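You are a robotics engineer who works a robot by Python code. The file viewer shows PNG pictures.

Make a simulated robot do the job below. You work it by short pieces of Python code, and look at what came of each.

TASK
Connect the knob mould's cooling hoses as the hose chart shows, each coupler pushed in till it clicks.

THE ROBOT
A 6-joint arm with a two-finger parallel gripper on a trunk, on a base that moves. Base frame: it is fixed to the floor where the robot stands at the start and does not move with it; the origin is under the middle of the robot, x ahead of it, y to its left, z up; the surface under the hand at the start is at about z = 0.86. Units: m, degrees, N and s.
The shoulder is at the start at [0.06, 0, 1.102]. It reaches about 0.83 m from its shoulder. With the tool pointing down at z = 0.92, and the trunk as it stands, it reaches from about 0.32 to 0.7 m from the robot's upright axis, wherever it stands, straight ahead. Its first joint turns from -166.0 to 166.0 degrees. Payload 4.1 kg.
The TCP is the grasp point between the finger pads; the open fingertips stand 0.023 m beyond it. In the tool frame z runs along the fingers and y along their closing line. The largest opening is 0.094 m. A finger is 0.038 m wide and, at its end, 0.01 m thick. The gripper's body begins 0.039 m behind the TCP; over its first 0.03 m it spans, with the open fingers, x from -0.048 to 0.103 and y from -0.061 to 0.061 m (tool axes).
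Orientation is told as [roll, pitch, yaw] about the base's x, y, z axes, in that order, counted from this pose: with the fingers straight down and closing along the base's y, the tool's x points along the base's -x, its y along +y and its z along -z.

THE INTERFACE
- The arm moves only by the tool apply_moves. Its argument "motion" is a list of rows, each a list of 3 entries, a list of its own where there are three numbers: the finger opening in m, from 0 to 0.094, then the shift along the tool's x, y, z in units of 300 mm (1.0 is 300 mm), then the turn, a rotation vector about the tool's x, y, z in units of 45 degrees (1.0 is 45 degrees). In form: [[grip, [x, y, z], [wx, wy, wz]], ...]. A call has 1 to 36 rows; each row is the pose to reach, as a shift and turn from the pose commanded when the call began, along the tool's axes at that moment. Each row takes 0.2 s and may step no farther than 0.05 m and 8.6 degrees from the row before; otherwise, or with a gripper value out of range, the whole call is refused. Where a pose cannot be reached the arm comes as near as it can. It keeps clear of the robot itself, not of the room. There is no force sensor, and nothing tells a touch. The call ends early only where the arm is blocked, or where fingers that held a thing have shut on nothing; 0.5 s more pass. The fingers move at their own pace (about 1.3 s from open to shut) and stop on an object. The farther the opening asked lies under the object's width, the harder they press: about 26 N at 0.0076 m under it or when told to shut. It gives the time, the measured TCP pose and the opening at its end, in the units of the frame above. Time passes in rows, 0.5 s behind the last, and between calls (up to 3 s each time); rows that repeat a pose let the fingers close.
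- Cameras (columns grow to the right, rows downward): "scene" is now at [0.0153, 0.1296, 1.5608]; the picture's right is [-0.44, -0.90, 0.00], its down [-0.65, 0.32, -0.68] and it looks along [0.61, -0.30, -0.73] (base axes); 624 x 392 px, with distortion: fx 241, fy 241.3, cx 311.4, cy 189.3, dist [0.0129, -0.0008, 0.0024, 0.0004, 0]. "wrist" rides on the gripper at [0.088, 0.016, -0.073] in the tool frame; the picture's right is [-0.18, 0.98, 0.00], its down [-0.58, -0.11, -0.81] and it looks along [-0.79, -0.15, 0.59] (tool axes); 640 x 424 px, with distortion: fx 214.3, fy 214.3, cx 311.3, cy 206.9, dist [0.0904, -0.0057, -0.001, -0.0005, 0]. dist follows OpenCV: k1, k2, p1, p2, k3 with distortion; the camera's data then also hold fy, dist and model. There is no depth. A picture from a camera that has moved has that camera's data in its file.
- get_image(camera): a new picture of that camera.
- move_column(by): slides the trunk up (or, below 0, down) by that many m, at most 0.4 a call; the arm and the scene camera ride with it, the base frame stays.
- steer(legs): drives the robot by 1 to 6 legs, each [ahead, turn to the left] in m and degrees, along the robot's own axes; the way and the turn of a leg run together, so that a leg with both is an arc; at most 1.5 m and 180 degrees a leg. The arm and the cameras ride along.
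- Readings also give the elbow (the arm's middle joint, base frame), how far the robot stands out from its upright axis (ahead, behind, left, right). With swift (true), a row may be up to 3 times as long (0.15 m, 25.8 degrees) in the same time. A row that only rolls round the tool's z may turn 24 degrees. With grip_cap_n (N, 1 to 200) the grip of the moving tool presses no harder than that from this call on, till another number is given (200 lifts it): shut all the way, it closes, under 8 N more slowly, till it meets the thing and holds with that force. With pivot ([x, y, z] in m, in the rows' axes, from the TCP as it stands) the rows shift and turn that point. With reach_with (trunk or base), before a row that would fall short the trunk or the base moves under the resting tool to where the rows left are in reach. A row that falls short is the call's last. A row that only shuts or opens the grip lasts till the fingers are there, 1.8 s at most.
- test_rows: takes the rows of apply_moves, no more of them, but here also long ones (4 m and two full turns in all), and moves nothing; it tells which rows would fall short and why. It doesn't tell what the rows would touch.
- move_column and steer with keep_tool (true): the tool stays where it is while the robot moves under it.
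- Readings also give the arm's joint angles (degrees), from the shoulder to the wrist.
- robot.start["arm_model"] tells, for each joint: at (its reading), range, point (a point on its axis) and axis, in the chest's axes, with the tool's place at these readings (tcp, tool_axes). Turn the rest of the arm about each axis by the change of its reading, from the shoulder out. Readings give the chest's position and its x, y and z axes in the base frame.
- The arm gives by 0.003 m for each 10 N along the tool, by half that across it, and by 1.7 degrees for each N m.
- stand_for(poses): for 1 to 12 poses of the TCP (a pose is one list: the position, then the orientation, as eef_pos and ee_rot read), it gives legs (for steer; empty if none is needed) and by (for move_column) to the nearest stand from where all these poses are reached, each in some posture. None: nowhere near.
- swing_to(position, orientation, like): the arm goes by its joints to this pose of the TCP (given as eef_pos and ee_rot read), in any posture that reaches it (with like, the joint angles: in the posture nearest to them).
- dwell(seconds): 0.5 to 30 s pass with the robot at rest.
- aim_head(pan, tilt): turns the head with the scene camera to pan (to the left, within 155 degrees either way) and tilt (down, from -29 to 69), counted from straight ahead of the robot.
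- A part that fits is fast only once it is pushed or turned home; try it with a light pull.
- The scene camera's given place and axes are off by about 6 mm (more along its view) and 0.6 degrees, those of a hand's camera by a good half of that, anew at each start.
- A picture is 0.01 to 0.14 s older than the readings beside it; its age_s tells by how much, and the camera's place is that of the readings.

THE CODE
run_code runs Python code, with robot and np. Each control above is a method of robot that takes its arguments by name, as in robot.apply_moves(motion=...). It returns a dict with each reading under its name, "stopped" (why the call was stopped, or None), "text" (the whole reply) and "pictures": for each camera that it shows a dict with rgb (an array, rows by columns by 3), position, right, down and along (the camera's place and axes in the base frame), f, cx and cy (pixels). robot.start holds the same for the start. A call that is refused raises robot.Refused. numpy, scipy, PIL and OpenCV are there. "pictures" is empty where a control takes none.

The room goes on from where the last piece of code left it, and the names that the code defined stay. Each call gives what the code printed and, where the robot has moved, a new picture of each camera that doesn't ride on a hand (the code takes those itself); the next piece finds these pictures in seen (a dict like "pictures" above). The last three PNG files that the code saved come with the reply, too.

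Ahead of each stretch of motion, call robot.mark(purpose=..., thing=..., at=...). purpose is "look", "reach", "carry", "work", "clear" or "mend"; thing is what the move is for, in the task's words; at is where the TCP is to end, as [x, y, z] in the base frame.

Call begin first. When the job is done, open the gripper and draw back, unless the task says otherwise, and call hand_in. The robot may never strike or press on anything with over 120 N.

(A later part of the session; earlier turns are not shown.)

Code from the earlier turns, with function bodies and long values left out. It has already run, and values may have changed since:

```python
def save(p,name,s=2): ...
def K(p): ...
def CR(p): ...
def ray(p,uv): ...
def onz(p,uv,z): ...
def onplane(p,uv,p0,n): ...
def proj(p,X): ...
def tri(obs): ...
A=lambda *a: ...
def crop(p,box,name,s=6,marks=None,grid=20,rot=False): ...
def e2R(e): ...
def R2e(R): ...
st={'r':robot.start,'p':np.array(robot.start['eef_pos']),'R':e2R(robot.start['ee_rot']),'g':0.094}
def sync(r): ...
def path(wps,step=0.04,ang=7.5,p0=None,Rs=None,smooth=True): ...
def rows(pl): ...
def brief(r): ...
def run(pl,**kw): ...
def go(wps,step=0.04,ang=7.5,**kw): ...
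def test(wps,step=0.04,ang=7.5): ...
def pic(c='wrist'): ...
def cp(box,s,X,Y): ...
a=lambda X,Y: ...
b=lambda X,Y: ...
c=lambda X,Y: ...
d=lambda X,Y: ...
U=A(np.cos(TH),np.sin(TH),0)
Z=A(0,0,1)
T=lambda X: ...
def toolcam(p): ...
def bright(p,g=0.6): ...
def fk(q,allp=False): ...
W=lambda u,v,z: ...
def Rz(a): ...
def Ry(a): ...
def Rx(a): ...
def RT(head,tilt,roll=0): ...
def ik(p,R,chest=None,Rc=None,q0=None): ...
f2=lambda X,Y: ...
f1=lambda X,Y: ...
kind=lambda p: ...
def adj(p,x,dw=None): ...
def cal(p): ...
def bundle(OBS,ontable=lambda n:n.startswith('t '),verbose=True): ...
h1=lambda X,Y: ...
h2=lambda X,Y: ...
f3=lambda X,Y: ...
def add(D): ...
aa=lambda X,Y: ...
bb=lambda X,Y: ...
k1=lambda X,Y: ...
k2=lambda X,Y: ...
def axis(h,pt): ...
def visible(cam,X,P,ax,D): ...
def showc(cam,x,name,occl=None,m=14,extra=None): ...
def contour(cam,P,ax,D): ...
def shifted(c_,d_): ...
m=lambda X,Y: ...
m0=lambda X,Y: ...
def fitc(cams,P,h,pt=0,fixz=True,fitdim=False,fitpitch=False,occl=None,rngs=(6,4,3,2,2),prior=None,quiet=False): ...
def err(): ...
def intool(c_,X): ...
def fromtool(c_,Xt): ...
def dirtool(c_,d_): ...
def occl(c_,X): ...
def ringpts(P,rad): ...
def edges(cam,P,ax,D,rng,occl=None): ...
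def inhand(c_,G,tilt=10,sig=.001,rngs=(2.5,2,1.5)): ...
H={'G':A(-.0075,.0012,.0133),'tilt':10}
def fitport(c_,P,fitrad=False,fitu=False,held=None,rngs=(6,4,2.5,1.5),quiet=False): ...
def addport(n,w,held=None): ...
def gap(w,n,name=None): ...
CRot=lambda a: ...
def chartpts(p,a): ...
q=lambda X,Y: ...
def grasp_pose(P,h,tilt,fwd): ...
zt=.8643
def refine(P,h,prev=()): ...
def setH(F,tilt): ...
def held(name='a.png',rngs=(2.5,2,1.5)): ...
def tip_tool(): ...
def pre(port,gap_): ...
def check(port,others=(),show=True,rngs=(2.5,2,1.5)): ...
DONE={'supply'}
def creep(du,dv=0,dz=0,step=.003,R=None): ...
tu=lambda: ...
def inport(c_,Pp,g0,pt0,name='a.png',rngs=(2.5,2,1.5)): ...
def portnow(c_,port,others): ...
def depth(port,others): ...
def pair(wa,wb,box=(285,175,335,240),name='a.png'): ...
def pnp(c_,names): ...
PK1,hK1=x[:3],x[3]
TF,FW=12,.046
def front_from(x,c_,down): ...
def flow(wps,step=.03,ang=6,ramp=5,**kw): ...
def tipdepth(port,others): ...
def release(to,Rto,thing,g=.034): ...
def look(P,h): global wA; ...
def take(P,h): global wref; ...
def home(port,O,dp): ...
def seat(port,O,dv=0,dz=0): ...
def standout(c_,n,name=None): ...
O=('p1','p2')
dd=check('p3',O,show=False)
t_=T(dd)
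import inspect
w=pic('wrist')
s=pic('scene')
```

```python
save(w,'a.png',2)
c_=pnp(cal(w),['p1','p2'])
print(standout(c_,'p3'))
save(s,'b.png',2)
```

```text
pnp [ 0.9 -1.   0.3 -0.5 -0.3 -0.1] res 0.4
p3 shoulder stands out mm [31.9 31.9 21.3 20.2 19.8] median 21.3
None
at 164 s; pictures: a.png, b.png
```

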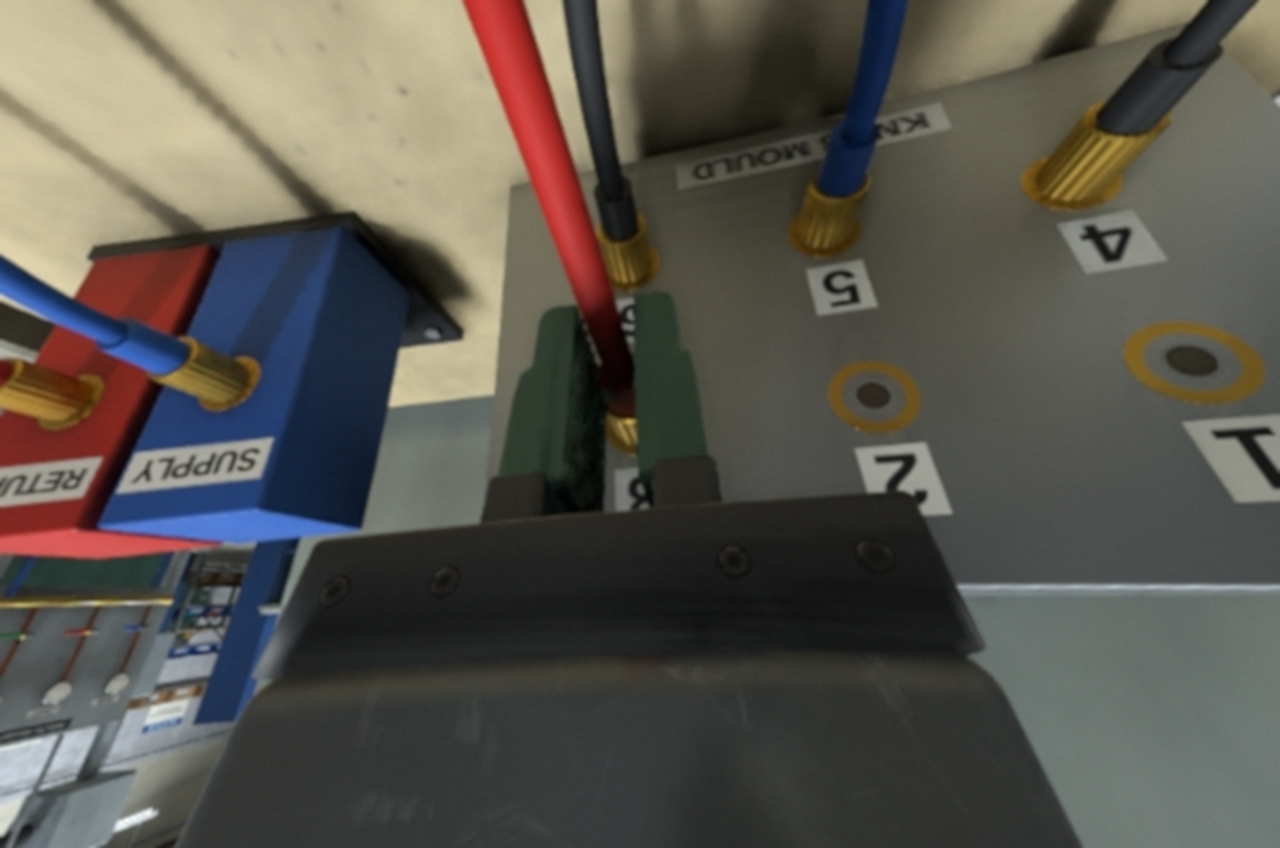

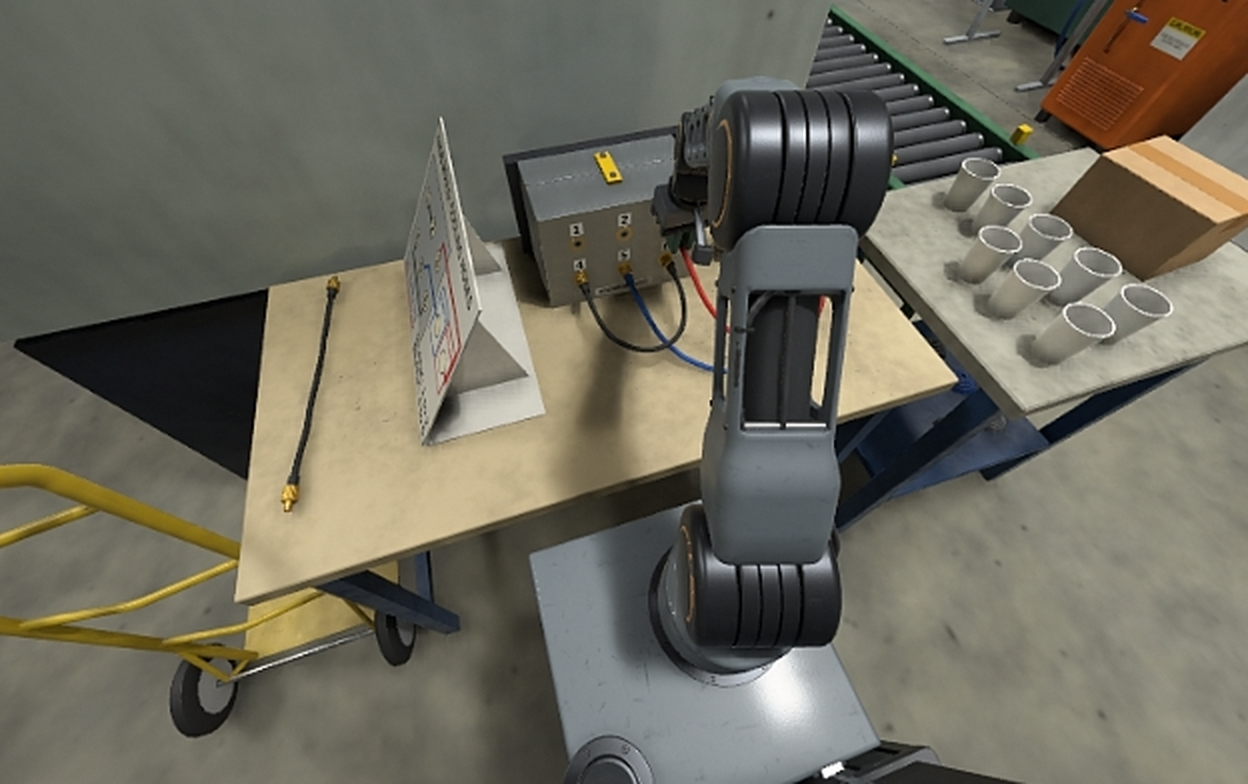

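```python
cs=cal(s)
print(T(PK1),hK1, proj(cs,PK1))
x=fitc([cs],PK1,hK1,rngs=(3,2,1.5,1))
print(x)
crop(s,(120,225,170,265),'a.png',s=16)
print(T(onz(cs,(167,141),zt+.01)))
gp,gR=grasp_pose(PK1,hK1,TF,FW)
print(T(gp))
```

```text
[0.453  0.1817 0.8743] 172.23287646172474 [[144.1236 250.3119]]
fit [0.4516 0.1811 0.8743] head 173.4 pitch -0.0 dim  rms 0.30 n 85 sd [0.0005 0.0005 0.     1.2152 0.001 ] []
[  0.3567   0.3309   0.8743 173.3642  -0.       0.0099   0.0214   0.0045   0.0138   0.0069   0.0163]
[0.8769 0.1224 0.8743]
[0.4986 0.1755 0.8861]
at 164 s; pictures: a.png
```

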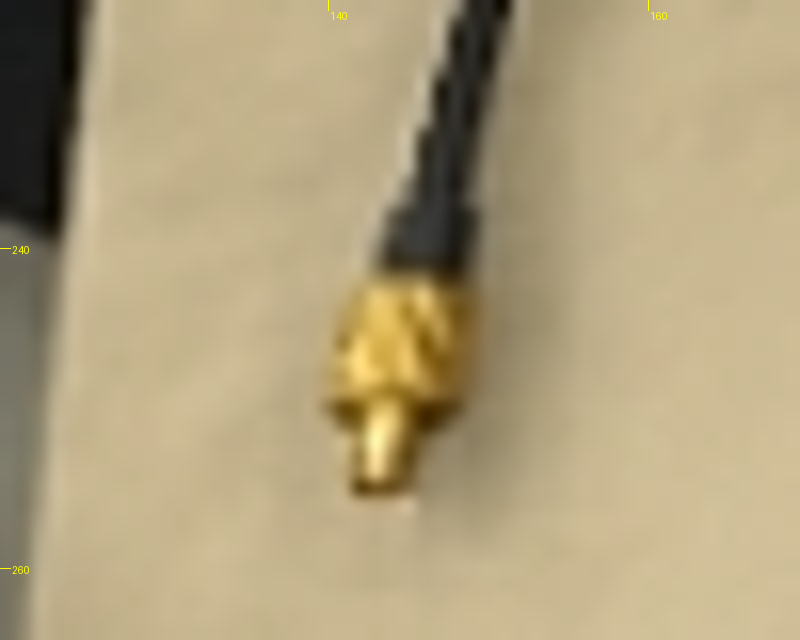

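```python
PK1=x[:3].copy(); hK1=172.8
r=release(W(.61,-.425,1.125),RT(12,12),'red hose coupler in port 3'); DONE.add('p3')
print(tu(),err())
w=pic('wrist'); save(w,'a.png',2)
```

```text
t 166.2 pos [0.7211, -0.1809, 1.1236] rot [-0.1, -11.9, 33.1] grip 0.0344 q [14.0, 16.2, 0.0, 96.3, 6.2, 56.8, -29.1] stop None
  err [-0.0007 -0.0027 -0.0014] [-0.14  0.03  0.08]
0.6083760834743873 [-0.0007 -0.0027 -0.0014]
at 166 s; pictures: scene, a.png
```

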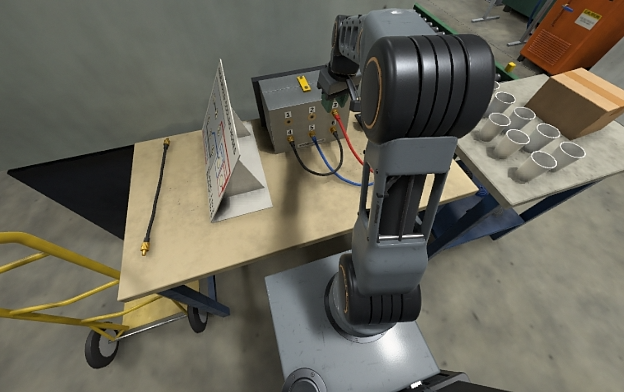

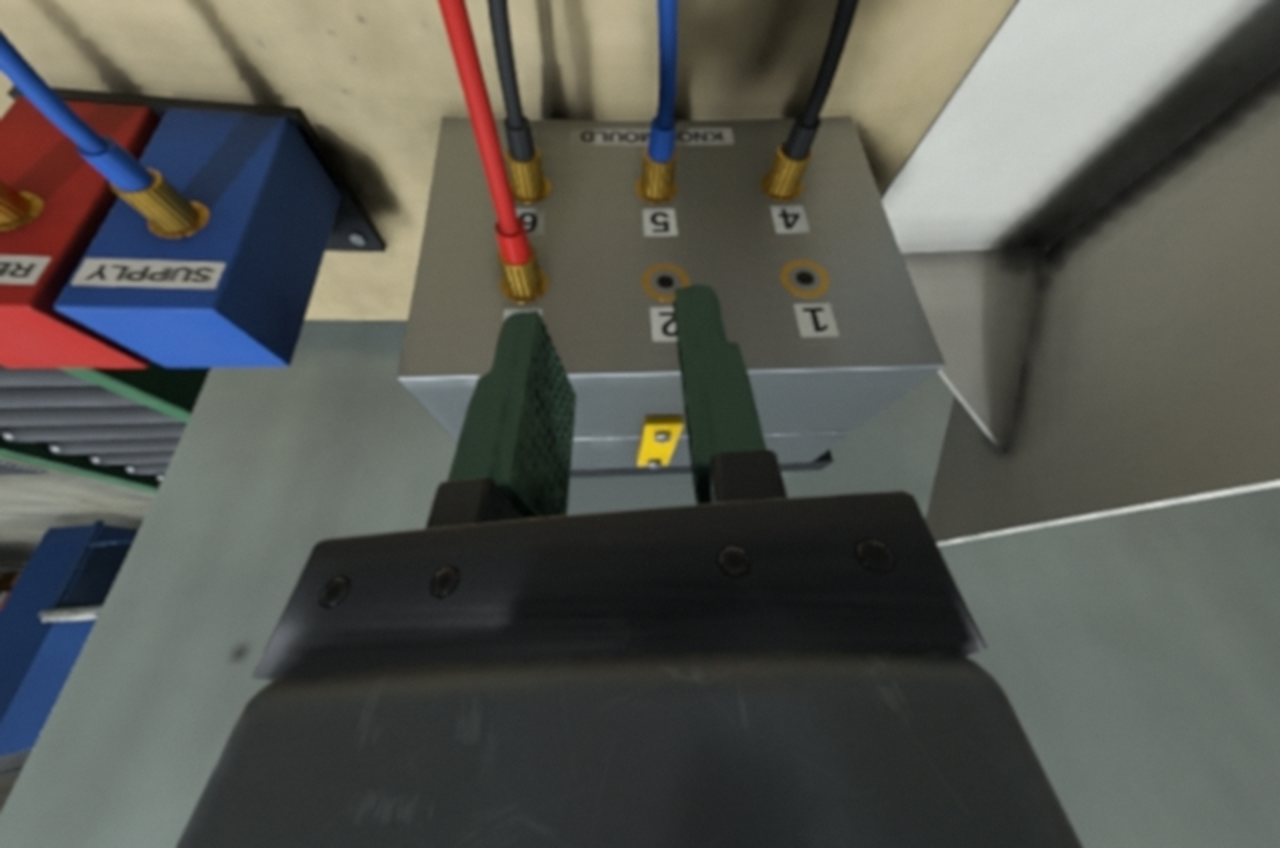

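```python
c_=pnp(cal(w),['p1','p3','p4','p5','p6'])
for n in ['p3','p4','p5','p6']: standout(c_,n)
gp,gR=grasp_pose(PK1,hK1,TF,FW)
v=T(gp)[1]
wps=[(W(.53,-.31,1.19),RT(50,12),.034),(W(.44,-.10,1.21),RT(115,12),.034),(W(.47,v-.03,1.09),RT(165,12),.034),(gp+Z*.05,gR,.034)]
print(test(wps))
for p,R,g in wps: print(ik(p,R))
print(ik(gp,gR))
```

```text
pnp [ 1.3 -0.1  0.2 -0.1 -0.8 -0.3] res 1.2
p3 shoulder stands out mm [20.8 20.7 21.  20.7 20.7] median 20.7
p4 shoulder stands out mm [20.3 20.5 20.7 20.7 20.8] median 20.7
p5 shoulder stands out mm [20.5 20.6 20.7 20.7 20.8] median 20.7
p6 shoulder stands out mm [20.  20.3 20.4 20.3 20.3] median 20.3
every row is in reach
None
(array([  1.5,  -0.6,   0. , 105.5,  10.1,  67.8, -54.9]), 0.0)
(array([-31.6,  -0.3,   0. , 101.9,  12.2,  77.4, -86.1]), 0.0)
(array([ -51.8,   47. ,    0. ,   53.5,   11.1,   84.4, -114.9]), 0.0)
(array([ -51.7,   69. ,    0. ,   39.4,   10.5,   78.1, -124. ]), 0.001)
(array([ -51.7,   74. ,    0. ,   38.4,   10.7,   74.1, -124.7]), 0.002)
at 166 s; pictures: scene
```

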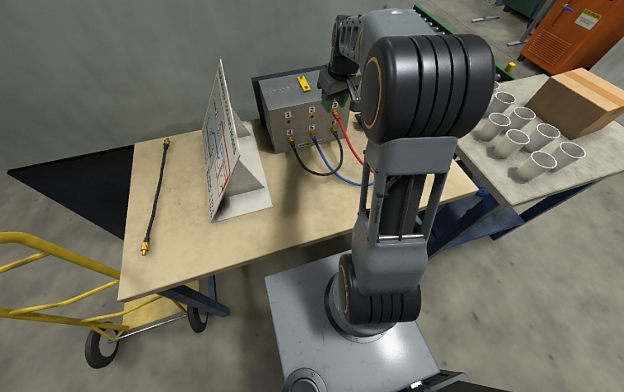

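```python
robot.mark(purpose='reach',thing='black hose coupler',at=[float(a) for a in gp])
r=go(wps,step=.04,ang=7.5)
P,h=look(PK1,hK1)
print(T(P),h)
```

```text
t 171.9 pos [0.4014, 0.3423, 0.933] rot [-0.1, -12.2, -166.1] grip 0.0344 q [-51.6, 69.0, 0.0, 39.5, 10.6, 78.1, -124.4] stop None
  err [ 0.0001  0.0004 -0.0031] [0.05 0.22 0.08]
fit [0.4507 0.18   0.8743] head 172.4 pitch -0.0 dim  rms 0.48 n 76 sd [0.0003 0.0002 0.     0.4422 0.001 ] []
fit [0.4476 0.1808 0.8718] head 173.0 pitch 0.0 dim  rms 0.45 n 76 sd [0.0012 0.0002 0.0009 0.4452 0.001 ] []
fit [0.451  0.18   0.8743] head 172.3 pitch -0.9 dim  rms 0.47 n 74 sd [0.0004 0.0002 0.     0.4467 0.5447] []
a.png box (286, 110, 342, 185) scale 12
[0.45   0.1802 0.8743] 172.66563662423007
at 172 s; pictures: scene, a.png, b.png
```

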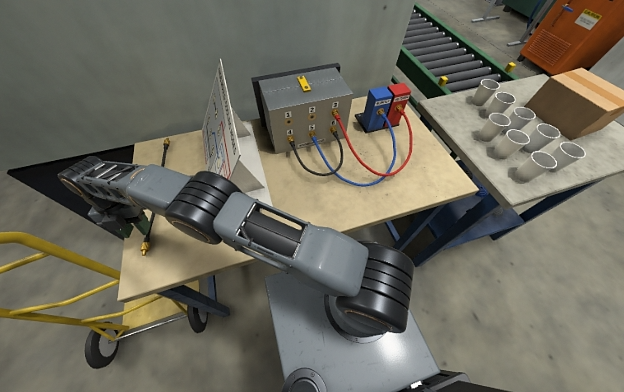

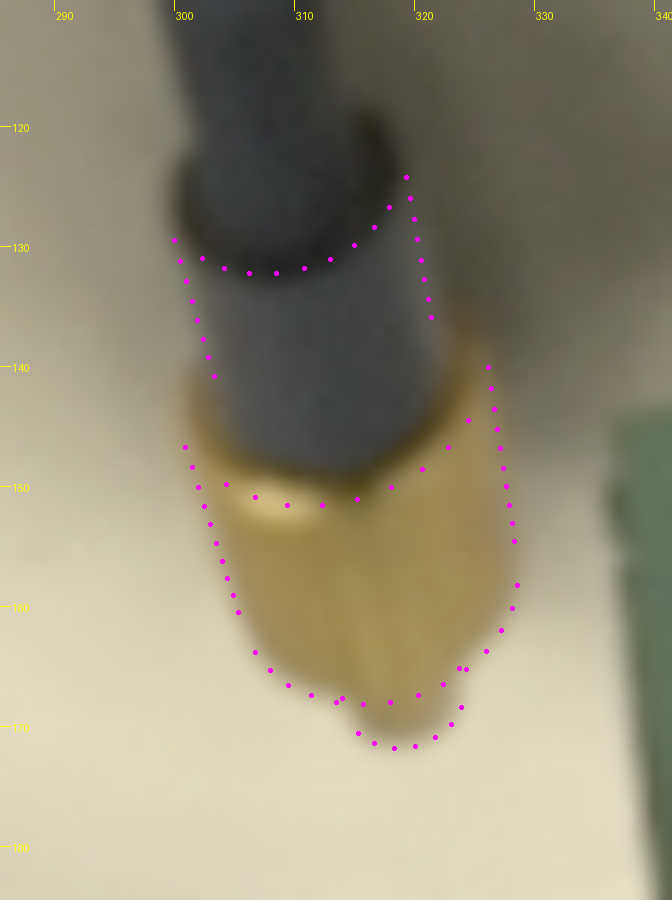

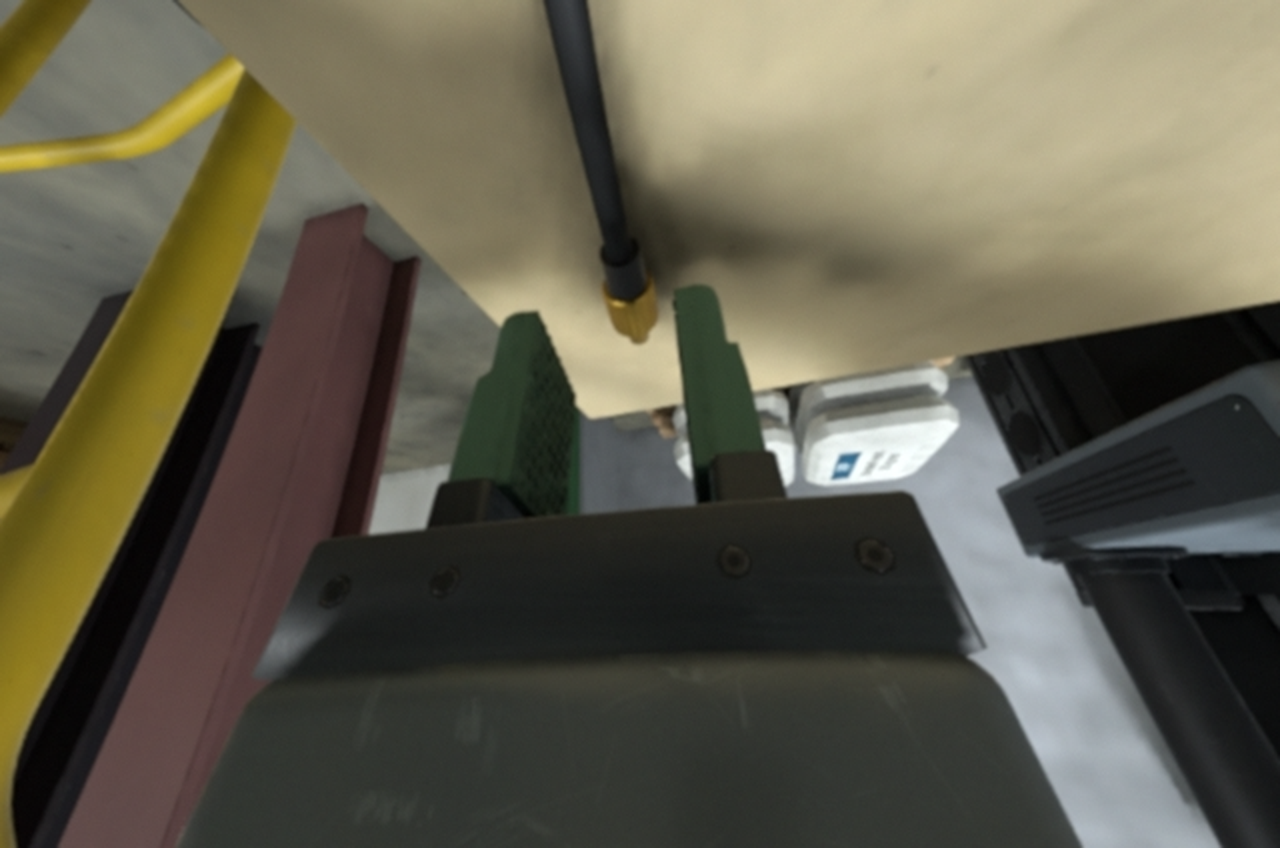

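```python
import dis
def mini(f):
    out=[]
    for i in dis.get_instructions(f):
        if i.opname in('CACHE','RESUME','PUSH_NULL','PRECALL'): continue
        if i.starts_line: out.append('\n')
        out.append((i.argrepr.replace('NULL + ','').replace(' + NULL','').replace('NULL|self + ','') if i.argrepr else i.opname.lower()+(str(i.arg) if i.arg is not None else ''))+('=' if i.opname.startswith('STORE') else ''))
    print(f.__name__,' '.join(out))
for f in [take,grasp_pose,seat,release,pre]: mini(f)
```

```text
take 
 grasp_pose P, h TF FW call4 unpack_sequence2 gp, gR= 
 go gp err call0 0.6 * - gR 0.03 build_tuple3 build_list1 0.02 ('step',) call_kw2 r= 
 refine P, h wA build_list1 call3 x= cal H 'w' binary_subscr call1 c_= fromtool c_ A 0 0.0007 0 call3 call2 tc_= 
 0.5 r 'eef_pos' binary_subscr 2 binary_subscr 0.8743 - * 0.2 tc_ 2 binary_subscr 0.8743 - * + 0.3 tc_ 2 binary_subscr x 2 binary_subscr - * + down= 
 front_from x, c_ down call3 F= np radians|self TF call1 t, F= 0 binary_subscr unary_negative np cos|self t call1 * F 2 binary_subscr np sin|self t call1 * + fwd= print 'F' F 'fwd %.1f down %.1f' fwd 1000.0 * down 1000.0 * build_tuple2 % call3 pop_top 
 setH F TF call2 pop_top 
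 0.0445 fwd swap2 copy2 bool(<) to L1 0.049 bool(<) to L5 to L2 pop_top None abs F 1 binary_subscr call1 0.0035 bool(<) to L4 down 0.0135 bool(<) to L3 
 run st 'p' binary_subscr st 'R' binary_subscr 0 build_tuple3 build_list1 call1 r= held 'b.png' call1 pop_top H 'w' binary_subscr wref= None 
 None None None
grasp_pose 
 np radians|self tilt call1 t, P= axis h 0 call2 fwd * - p, P= 2 binary_subscr 0.0175 np cos|self t call1 * + 0.019 np sin|self t call1 * + 0.0099 - 0.0006 + p 2 store_subscr= 
 p RT h, tilt call2 build_tuple2 return_value
seat 
 creep max 0.002 0.645 st 'p' binary_subscr U @ - call2 dv, dz 0.0027 ('step',) call_kw4 pop_top tipdepth port, O call2 pop_top 
 tu call0 0.641 bool(<) to L1 print 'not entered?' call1 pop_top False 
 creep UH 0.006 + st 'p' binary_subscr U @ - 0.003 ('step',) call_kw2 pop_top tipdepth port, O call2 pop_top 
 range 3 call1 get_iter to L6 i= 
 err call0 unary_negative U @ e= tu call0 u0= 
 e 0.0085 bool(>) to L3 pop_top to L7 
 creep min 0.0025 0.0098 e - call2 0.003 ('step',) call_kw2 pop_top tipdepth port, O call2 pop_top 
 tu call0 u0 - 0.001 bool(<) to L4 to L2 tu call0 UH 0.0015 - bool(>) to L5 to L2 pop_top to L7 
 end_for pop_top 
 H 'w' binary_subscr wa= 
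 tu call0 UH 0.0015 - bool(<) to L8 print 'not home' call1 pop_top False 
 tu call0 u1= creep err call0 U @ 0.004 - 0.007 ('step',) call_kw2 pop_top tipdepth port, O call2 pop_top pair wa H 'w' binary_subscr call2 pop_top print 'pull moved %.1f mm' u1 tu call0 - 1000.0 * % call1 pop_top u1 tu call0 - 0.001 < return_value
release 
 st 'p' binary_subscr U err call0 U @ * 0.8 * + p= st 'R' binary_subscr R= 
 robot mark|self 'clear' thing, to tolist|self call0 ('purpose', 'thing', 'at') call_kw3 pop_top 
 run p, R 0 build_tuple3 p, R g build_tuple3 build_list2 path p Z 0.04 * + U 0.004 * - R, g build_tuple3 to, Rto g build_tuple3 build_list2 0.035 p ('step', 'p0') call_kw3 + call1 return_value
pre 
 RT 0 H 'tilt' binary_subscr call2 R= PT port binary_subscr U gap_ * - R tip_tool call0 @ - R build_tuple2 return_value
at 172 s; pictures: none, as the robot has not moved
```

```python
take(P,h)
print(H['G'],H['tilt'],st['r']['grip_width'])
```

```text
t 173.0 pos [0.3998, 0.339, 0.8879] rot [0.0, -11.9, -166.1] grip 0.0303 q [-51.8, 72.5, 0.0, 40.9, 10.6, 73.1, -125.0] stop None
  err [-0.0003 -0.0011 -0.    ] [ 0.02 -0.1   0.23]
fit [0.4499 0.1808 0.8743] head 172.1 pitch 0.0 dim  rms 0.43 n 69 sd [0.0003 0.0002 0.     0.4408 0.001 ] []
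fit [0.4486 0.181  0.8737] head 172.3 pitch 0.0 dim  rms 0.39 n 147 sd [0.001  0.0002 0.0005 0.3066 0.001 ] [ 0.0005 -0.0004 -0.0007]
a.png box (258, 142, 370, 260) scale 7
   fwd 45.1 side -0.9 down 13.9 in tool [-0.0412 -0.0009  0.0229]
   fwd 46.4 side -1.1 down 14.5 in tool [-0.0424 -0.001   0.0238]
tcp [0.4947 0.1732 0.8879] head -187.33436337576993
F [-0.0412 -0.0008  0.0229] fwd 45.1 down 13.9
[-0.0276  0.0007  0.02  ] 12 0.0303
at 173 s; pictures: scene, a.png
```

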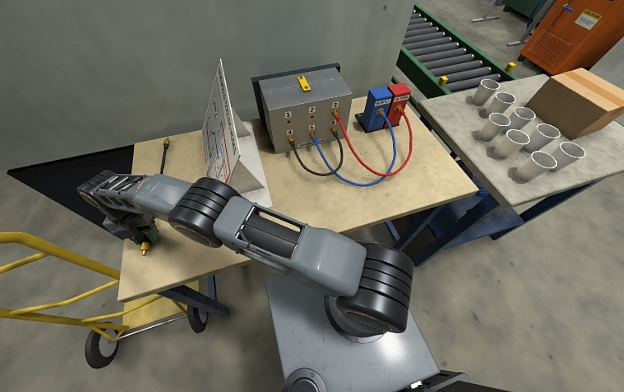

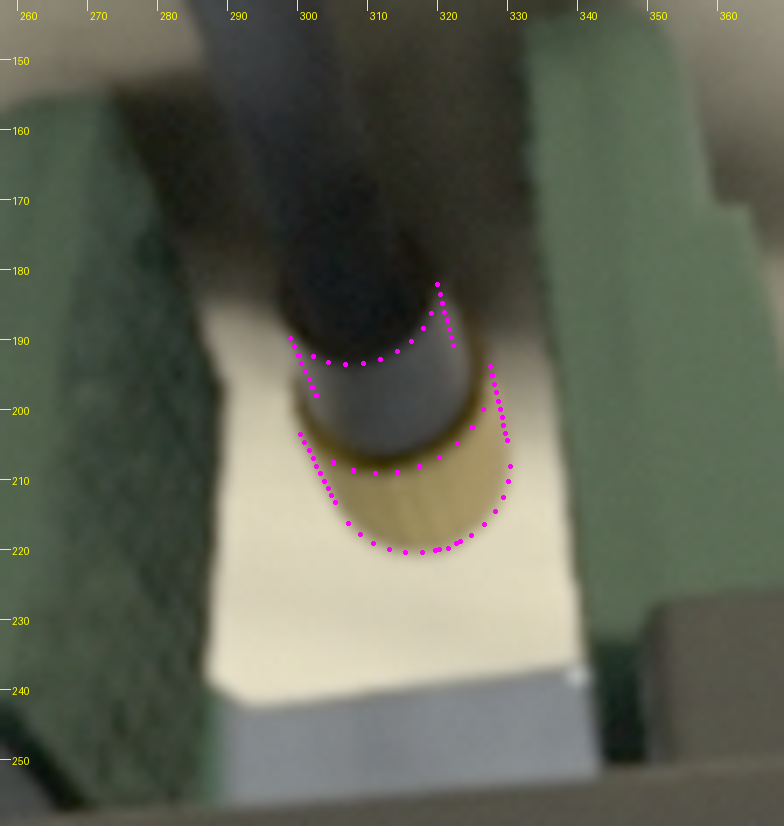

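```python
p=st['p']-Z*.002-axis(h,0)*.0012
r=run([(p,st['R'],.03),(p,st['R'],0)])
H['G']=A(-.029,.0005,.0186); H['tilt']=12
held('b.png'); wref=H['w']
print(H['G'],H['tilt'],r['grip_width'])
```

```text
t 173.9 pos [0.4012, 0.3398, 0.8868] rot [0.0, -11.9, -166.5] grip 0.0134 q [-51.7, 72.6, 0.0, 40.9, 10.6, 72.9, -124.7] stop None
  err [-0.0001 -0.0006  0.0009] [ 0.02 -0.1  -0.17]
fit [0.4506 0.1801 0.8738] head 172.3 pitch -0.2 dim  rms 0.34 n 20 sd [0.0009 0.0004 0.0005 0.8395 0.8795] []
in hand: front [-0.0423  0.0002  0.022 ] grip pt [-0.0286  0.0003  0.0191] tilt needed 12.0 yaw -0.1
b.png box (280, 163, 352, 242) scale 11
[-0.029   0.0005  0.0186] 12 0.0134
at 174 s; pictures: scene, b.png
```

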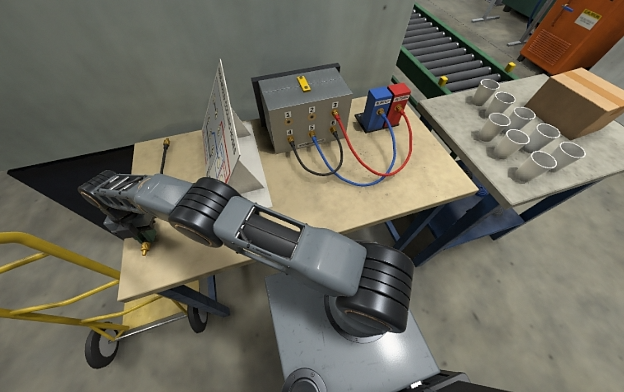

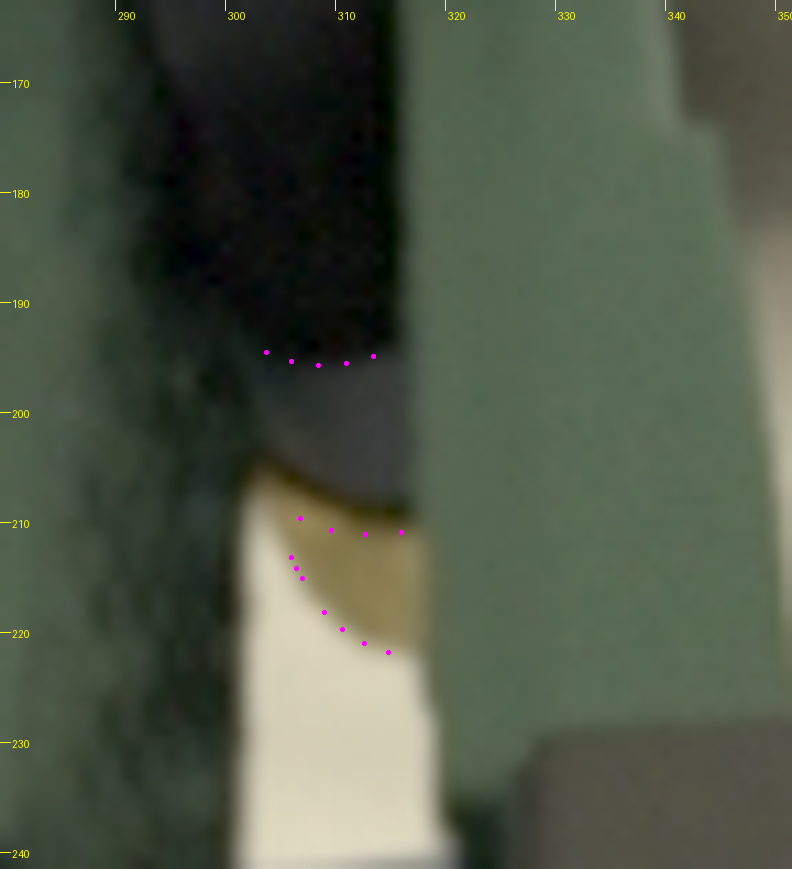

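```python
H['G']=A(-.0288,.0004,.0188)
pp,pR=pre('p2',.010); pp=pp+Z*.001
wps=[(W(.48,.172,.97),RT(172,12),0),(W(.43,.145,1.19),RT(160,12),0),(W(.395,.125,1.295),RT(120,12),0),(W(.40,.085,1.31),RT(92,12),0)]
test(wps)
robot.mark(purpose='carry',thing='black hose coupler to port 2',at=[float(a) for a in pp])
r=flow(wps,step=.03,ang=6)
w=pic('wrist'); save(w,'a.png',2)
```

```text
every row is in reach
t 179.8 pos [0.342, 0.2224, 1.3091] rot [-0.2, -12.0, 113.1] grip 0.0133 q [-55.2, 18.0, 0.0, 61.9, 7.0, 90.3, -36.3] stop None
  err [-0.001  -0.0003 -0.0009] [ 0.08 -0.18  0.06]
at 180 s; pictures: scene, a.png
```

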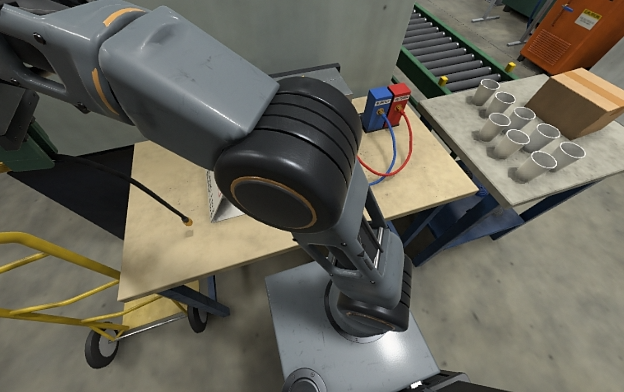

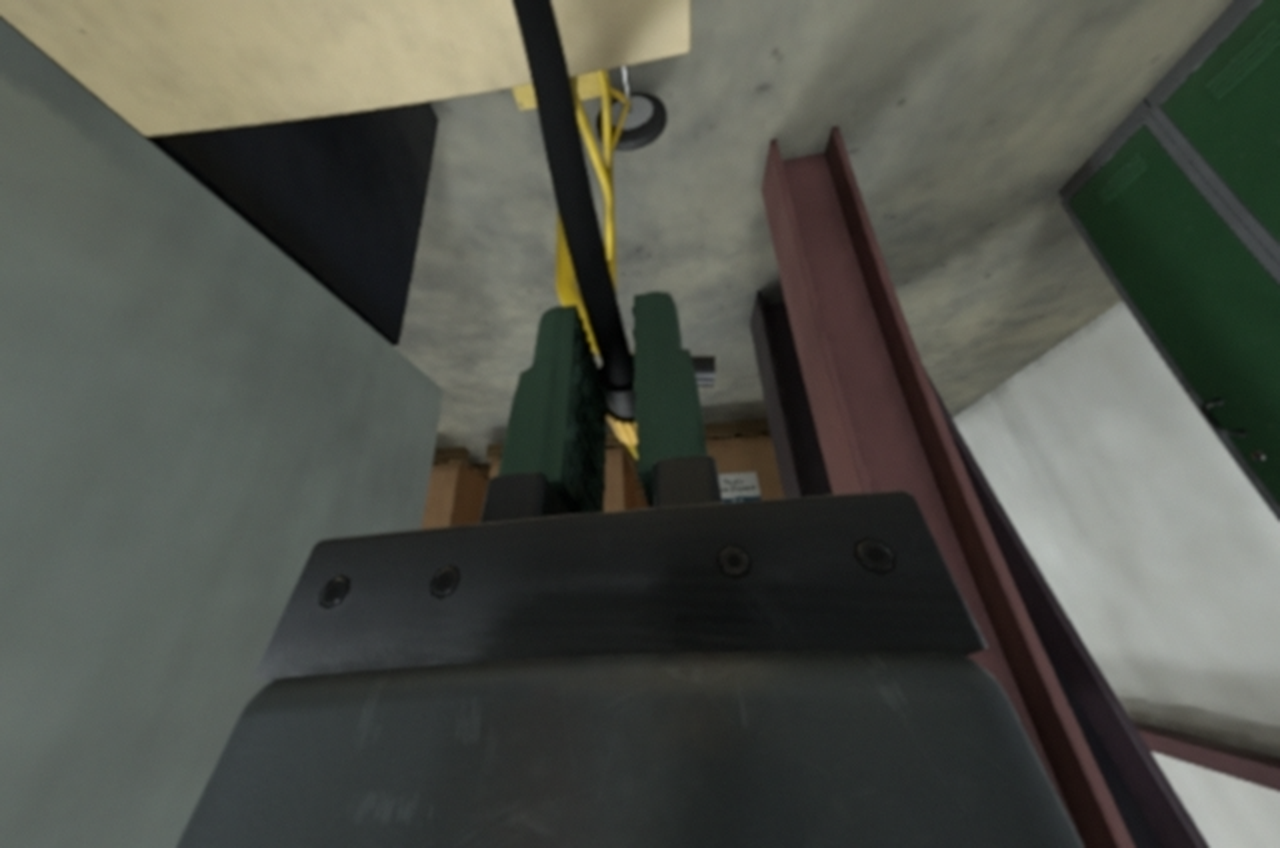

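```python
def brass(s,box):
    im=s['rgb'].astype(float); x0,y0,x1,y1=box
    sub=im[y0:y1,x0:x1]
    m=(sub[...,0]>90)&(sub[...,2]<0.45*sub[...,0])&(sub[...,1]>0.55*sub[...,0])
    ys,xs=np.nonzero(m)
    return (xs.mean()+x0,ys.mean()+y0,len(xs)) if len(xs) else None
for s_ in [seen['scene']]+[pic('scene') for i in range(6)]:
    b=brass(s_,(165,205,215,262))
    print(b, T(onz(cal(s_),b[:2],0.93)) if b else None)
pair(wref,w)
```

```text
(np.float64(188.86206896551724), np.float64(222.72413793103448), 29) [0.4674 0.039  0.93  ]
(np.float64(197.9655172413793), np.float64(235.86206896551724), 29) [0.42   0.0176 0.93  ]
(np.float64(201.30769230769232), np.float64(244.28205128205127), 39) [0.3931 0.0107 0.93  ]
(np.float64(202.9142857142857), np.float64(253.34285714285716), 35) [0.367  0.0084 0.93  ]
(np.float64(201.48648648648648), np.float64(256.6216216216216), 37) [0.3594 0.0125 0.93  ]
(np.float64(198.76470588235293), np.float64(255.02941176470588), 34) [0.3658 0.0188 0.93  ]
(np.float64(194.38235294117646), np.float64(249.1764705882353), 34) [0.3852 0.0286 0.93  ]
at 184 s; pictures: a.png
```

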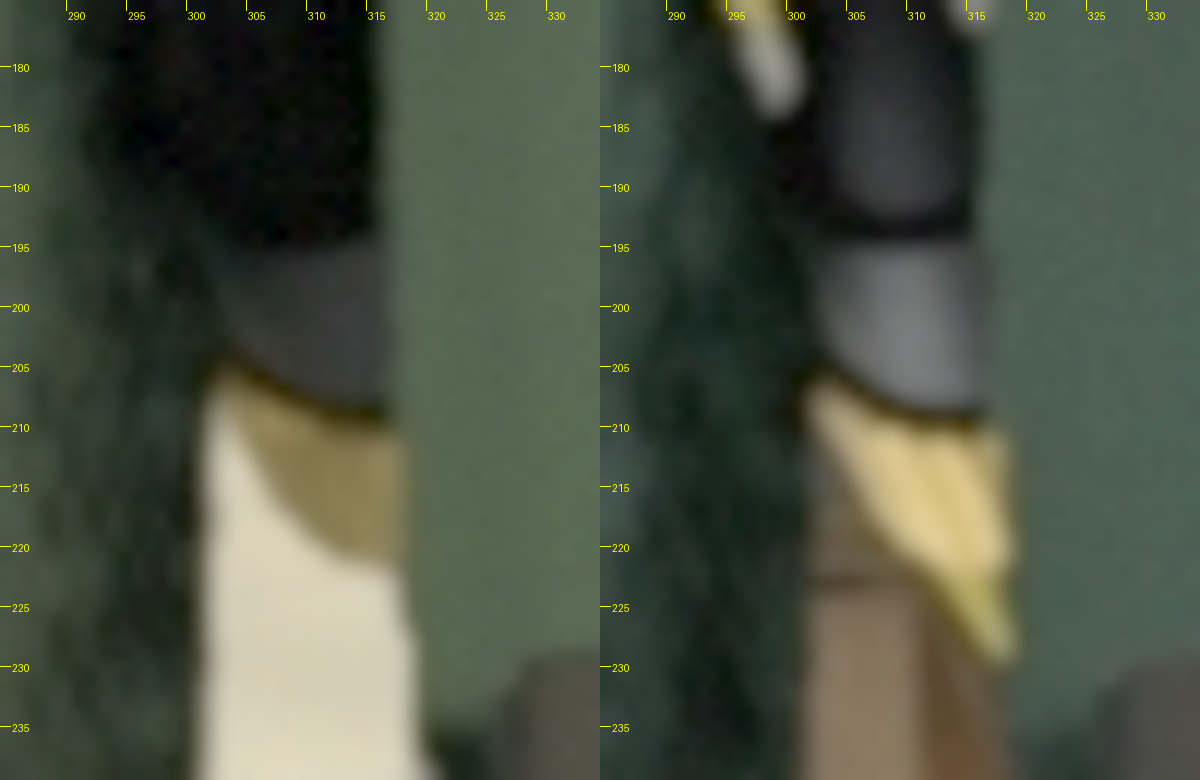

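```python
wps=[(W(.415,-.05,1.295),RT(82,12),0),(W(.445,-.16,1.255),RT(60,12),0),(W(.50,-.28,1.18),RT(35,12),0),(W(.565,-.37,1.08),RT(12,12),0),(pp-U*.012+Z*.004,pR,0),(pp,pR,0)]
test(wps)
r=flow(wps,step=.028,ang=6)
w=pic('wrist'); save(w,'b.png',2)
pair(wref,w,name='c.png')
dd=check('p2',('p1',))
```

```text
every row is in reach
t 193.4 pos [0.7306, -0.1428, 1.018] rot [-0.2, -11.9, 21.1] grip 0.0133 q [8.4, 26.2, 0.0, 101.2, 2.4, 40.9, -10.3] stop None
  err [ 0.0023  0.0003 -0.0004] [-0.22  0.02  0.06]
fit [ 0.6778 -0.3941  1.0036] head 0.4 pitch -1.0 dim  rms 0.42 n 20 sd [0.0009 0.0005 0.0006 0.8362 0.9855] []
in hand: front [-0.0422  0.0007  0.0226] grip pt [-0.0286  0.0006  0.0195] tilt needed 12.7 yaw 0.4
port [ 0.6985 -0.3933  1.004 ]  rms 0.14 n 10 [324.1965 219.3182]
own ring: fitted tip [6.9 0.7 0.7] nominal tip [ 6.8  1.1 -0.4]
port [ 0.6985 -0.3135  1.0044]  rms 0.11 n 108 [427.2615 209.2745]
all rings: shift [-0.4  0.9 -0.5] fitted tip [6.4 0.7 1.1] nominal tip [6.4 1.1 0.1] res [-0.1 -0.2  0.   0.8]
arm err mm [ 2.3 -0.5 -0.4] tcp [ 0.6309 -0.3951  1.018 ] cmd [ 0.6286 -0.3946  1.0184]
a.png box (286, 169, 346, 245) scale 11
at 193 s; pictures: scene, b.png, c.png, a.png
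```

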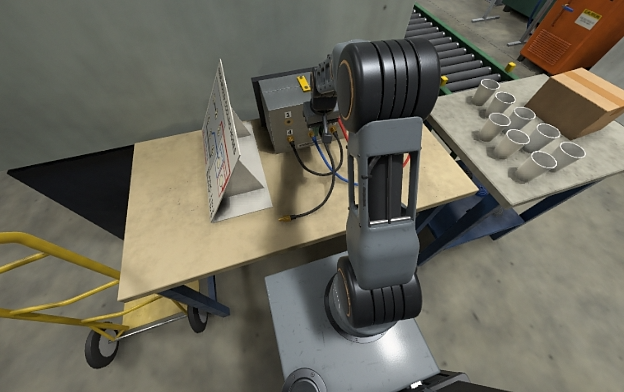

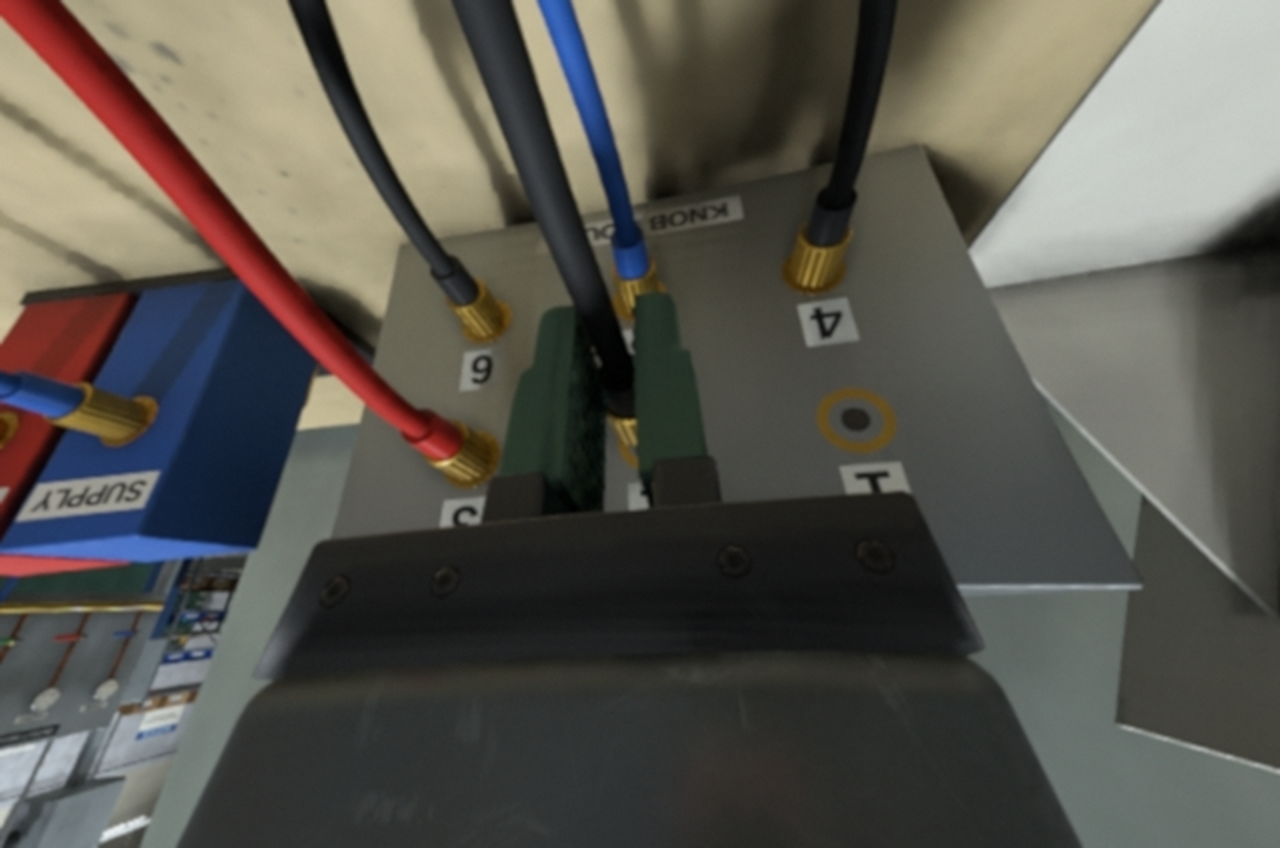

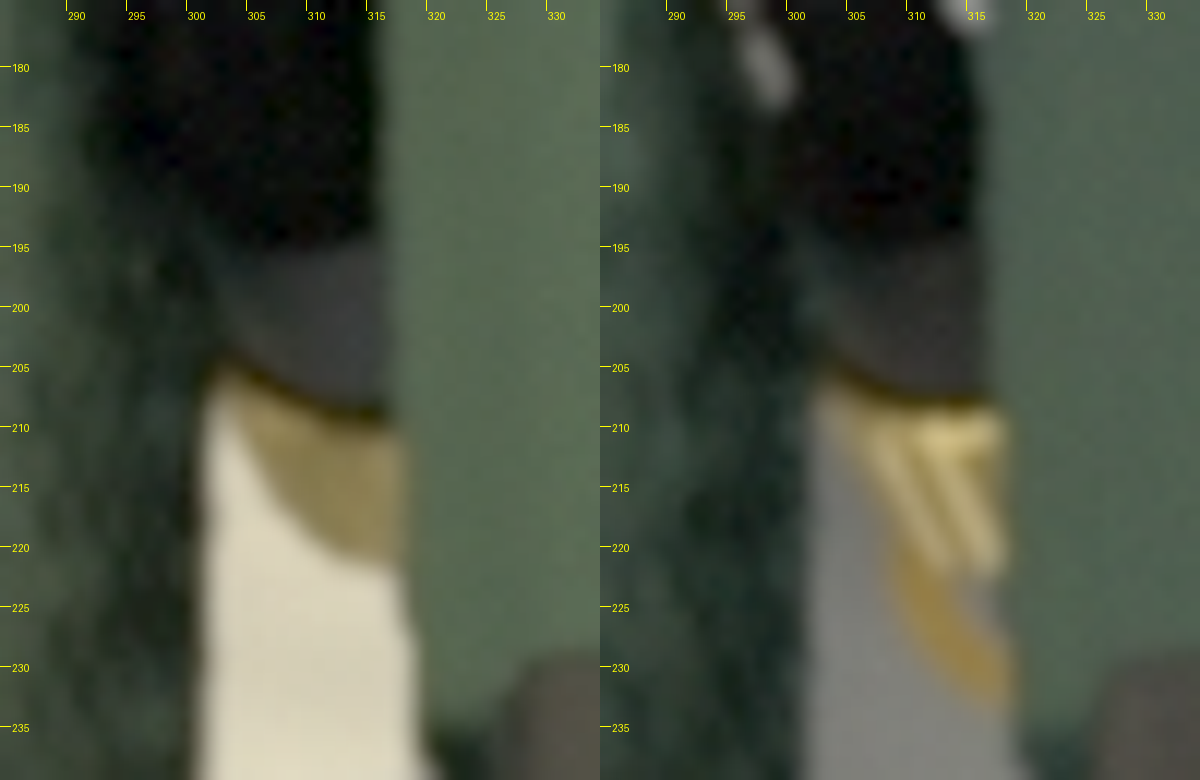

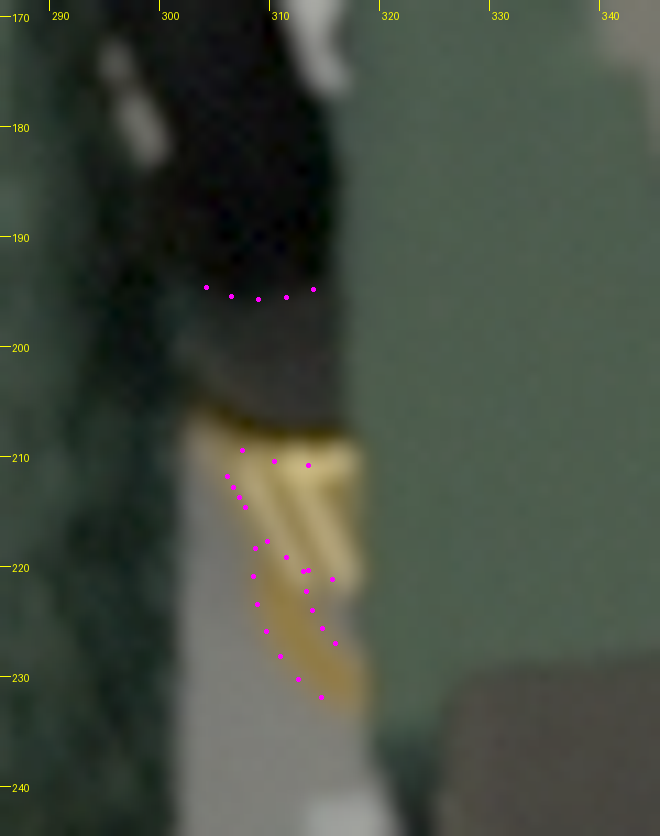

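```python
robot.mark(purpose='work',thing='black hose coupler into port 2',at=[float(a) for a in W(.654,-.3942,1.018)])
creep(.005,.001,.0003)
dd=check('p2',('p1',))
```

```text
t 194.3 pos [0.7343, -0.14, 1.0174] rot [-0.2, -11.8, 21.1] grip 0.0133 q [8.0, 26.9, 0.0, 100.0, 2.3, 41.3, -9.9] stop None
  err [ 0.0017  0.0004 -0.0013] [-0.25  0.12  0.06]
fit [ 0.6834 -0.3919  1.0038] head 0.3 pitch -0.6 dim  rms 0.42 n 20 sd [0.0009 0.0005 0.0006 0.8516 0.9882] []
in hand: front [-0.0423  0.0007  0.0224] grip pt [-0.0286  0.0007  0.0194] tilt needed 12.4 yaw 0.3
port [ 0.6985 -0.3931  1.0049]  rms 0.19 n 12 [321.0682 218.0398]
own ring: fitted tip [ 1.3 -1.2  1.2] nominal tip [ 1.2 -0.8  0.4]
port [ 0.6985 -0.3137  1.0052]  rms 0.13 n 108 [426.3206 207.4837]
all rings: shift [0.2 1.  0. ] fitted tip [ 1.5 -1.4  1.4] nominal tip [ 1.4 -1.   0.6] res [-0.  -0.3 -0.3  0.7]
arm err mm [ 1.7 -0.3 -1.3] tcp [ 0.6354 -0.3939  1.0174] cmd [ 0.6336 -0.3936  1.0187]
a.png box (286, 169, 346, 247) scale 11
at 194 s; pictures: scene, a.png
```

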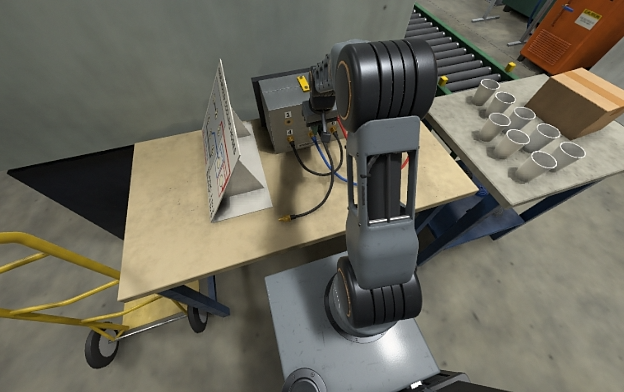

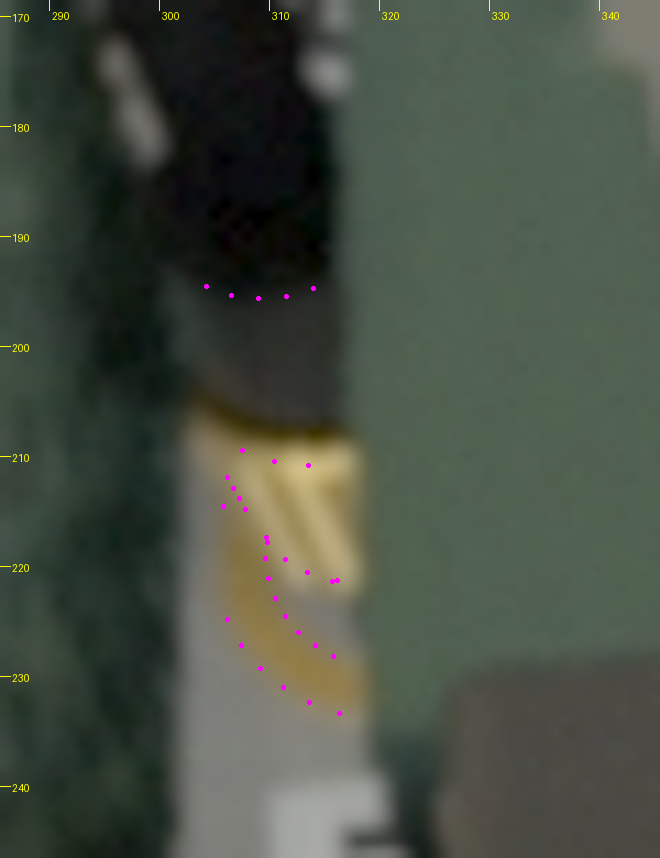

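```python
print(seat('p2',('p1',),-.0007,.0005))
```

```text
t 195.5 pos [0.7412, -0.1383, 1.017] rot [-0.1, -11.4, 21.2] grip 0.0134 q [8.1, 28.5, 0.0, 97.5, 2.3, 42.7, -10.1] stop None
  err [-0.0023 -0.0013 -0.0022] [-0.31  0.52  0.18]
   depth 5.6  dv 0.6 dz 1.1 arm err [-2.6 -0.4 -2.2] tcp u 0.6424 cmd u 0.6450
t 197.2 pos [0.7507, -0.1332, 1.0182] rot [-0.1, -10.7, 21.2] grip 0.0134 q [7.9, 30.8, 0.0, 93.9, 2.1, 44.8, -9.7] stop None
  err [-0.007  -0.0017 -0.001 ] [-0.56  1.18  0.18]
   depth 15.2  dv 0.6 dz 1.1 arm err [-7.2  0.9 -1. ] tcp u 0.6531 cmd u 0.6603
t 197.6 pos [0.7509, -0.1332, 1.0182] rot [0.0, -10.5, 21.3] grip 0.0134 q [7.9, 31.0, 0.0, 93.5, 2.1, 45.2, -9.7] stop None
  err [-0.0092 -0.0026 -0.001 ] [-0.54  1.4   0.3 ]
   depth 15.9  dv 0.3 dz 1.7 arm err [-9.5  0.8 -1. ] tcp u 0.6533 cmd u 0.6628
t 198.3 pos [0.7508, -0.1353, 1.0166] rot [-0.1, -11.8, 21.2] grip 0.0134 q [7.9, 29.6, 0.0, 95.7, 2.2, 42.9, -9.7] stop None
  err [ 0.0033  0.0001 -0.0026] [-0.16  0.15  0.18]
   depth 16.7  dv 0.0 dz 1.2 arm err [ 3.2 -1.1 -2.6] tcp u 0.6524 cmd u 0.6493
pull moved 0.8 mm
True
at 198 s; pictures: scene, a.png
```

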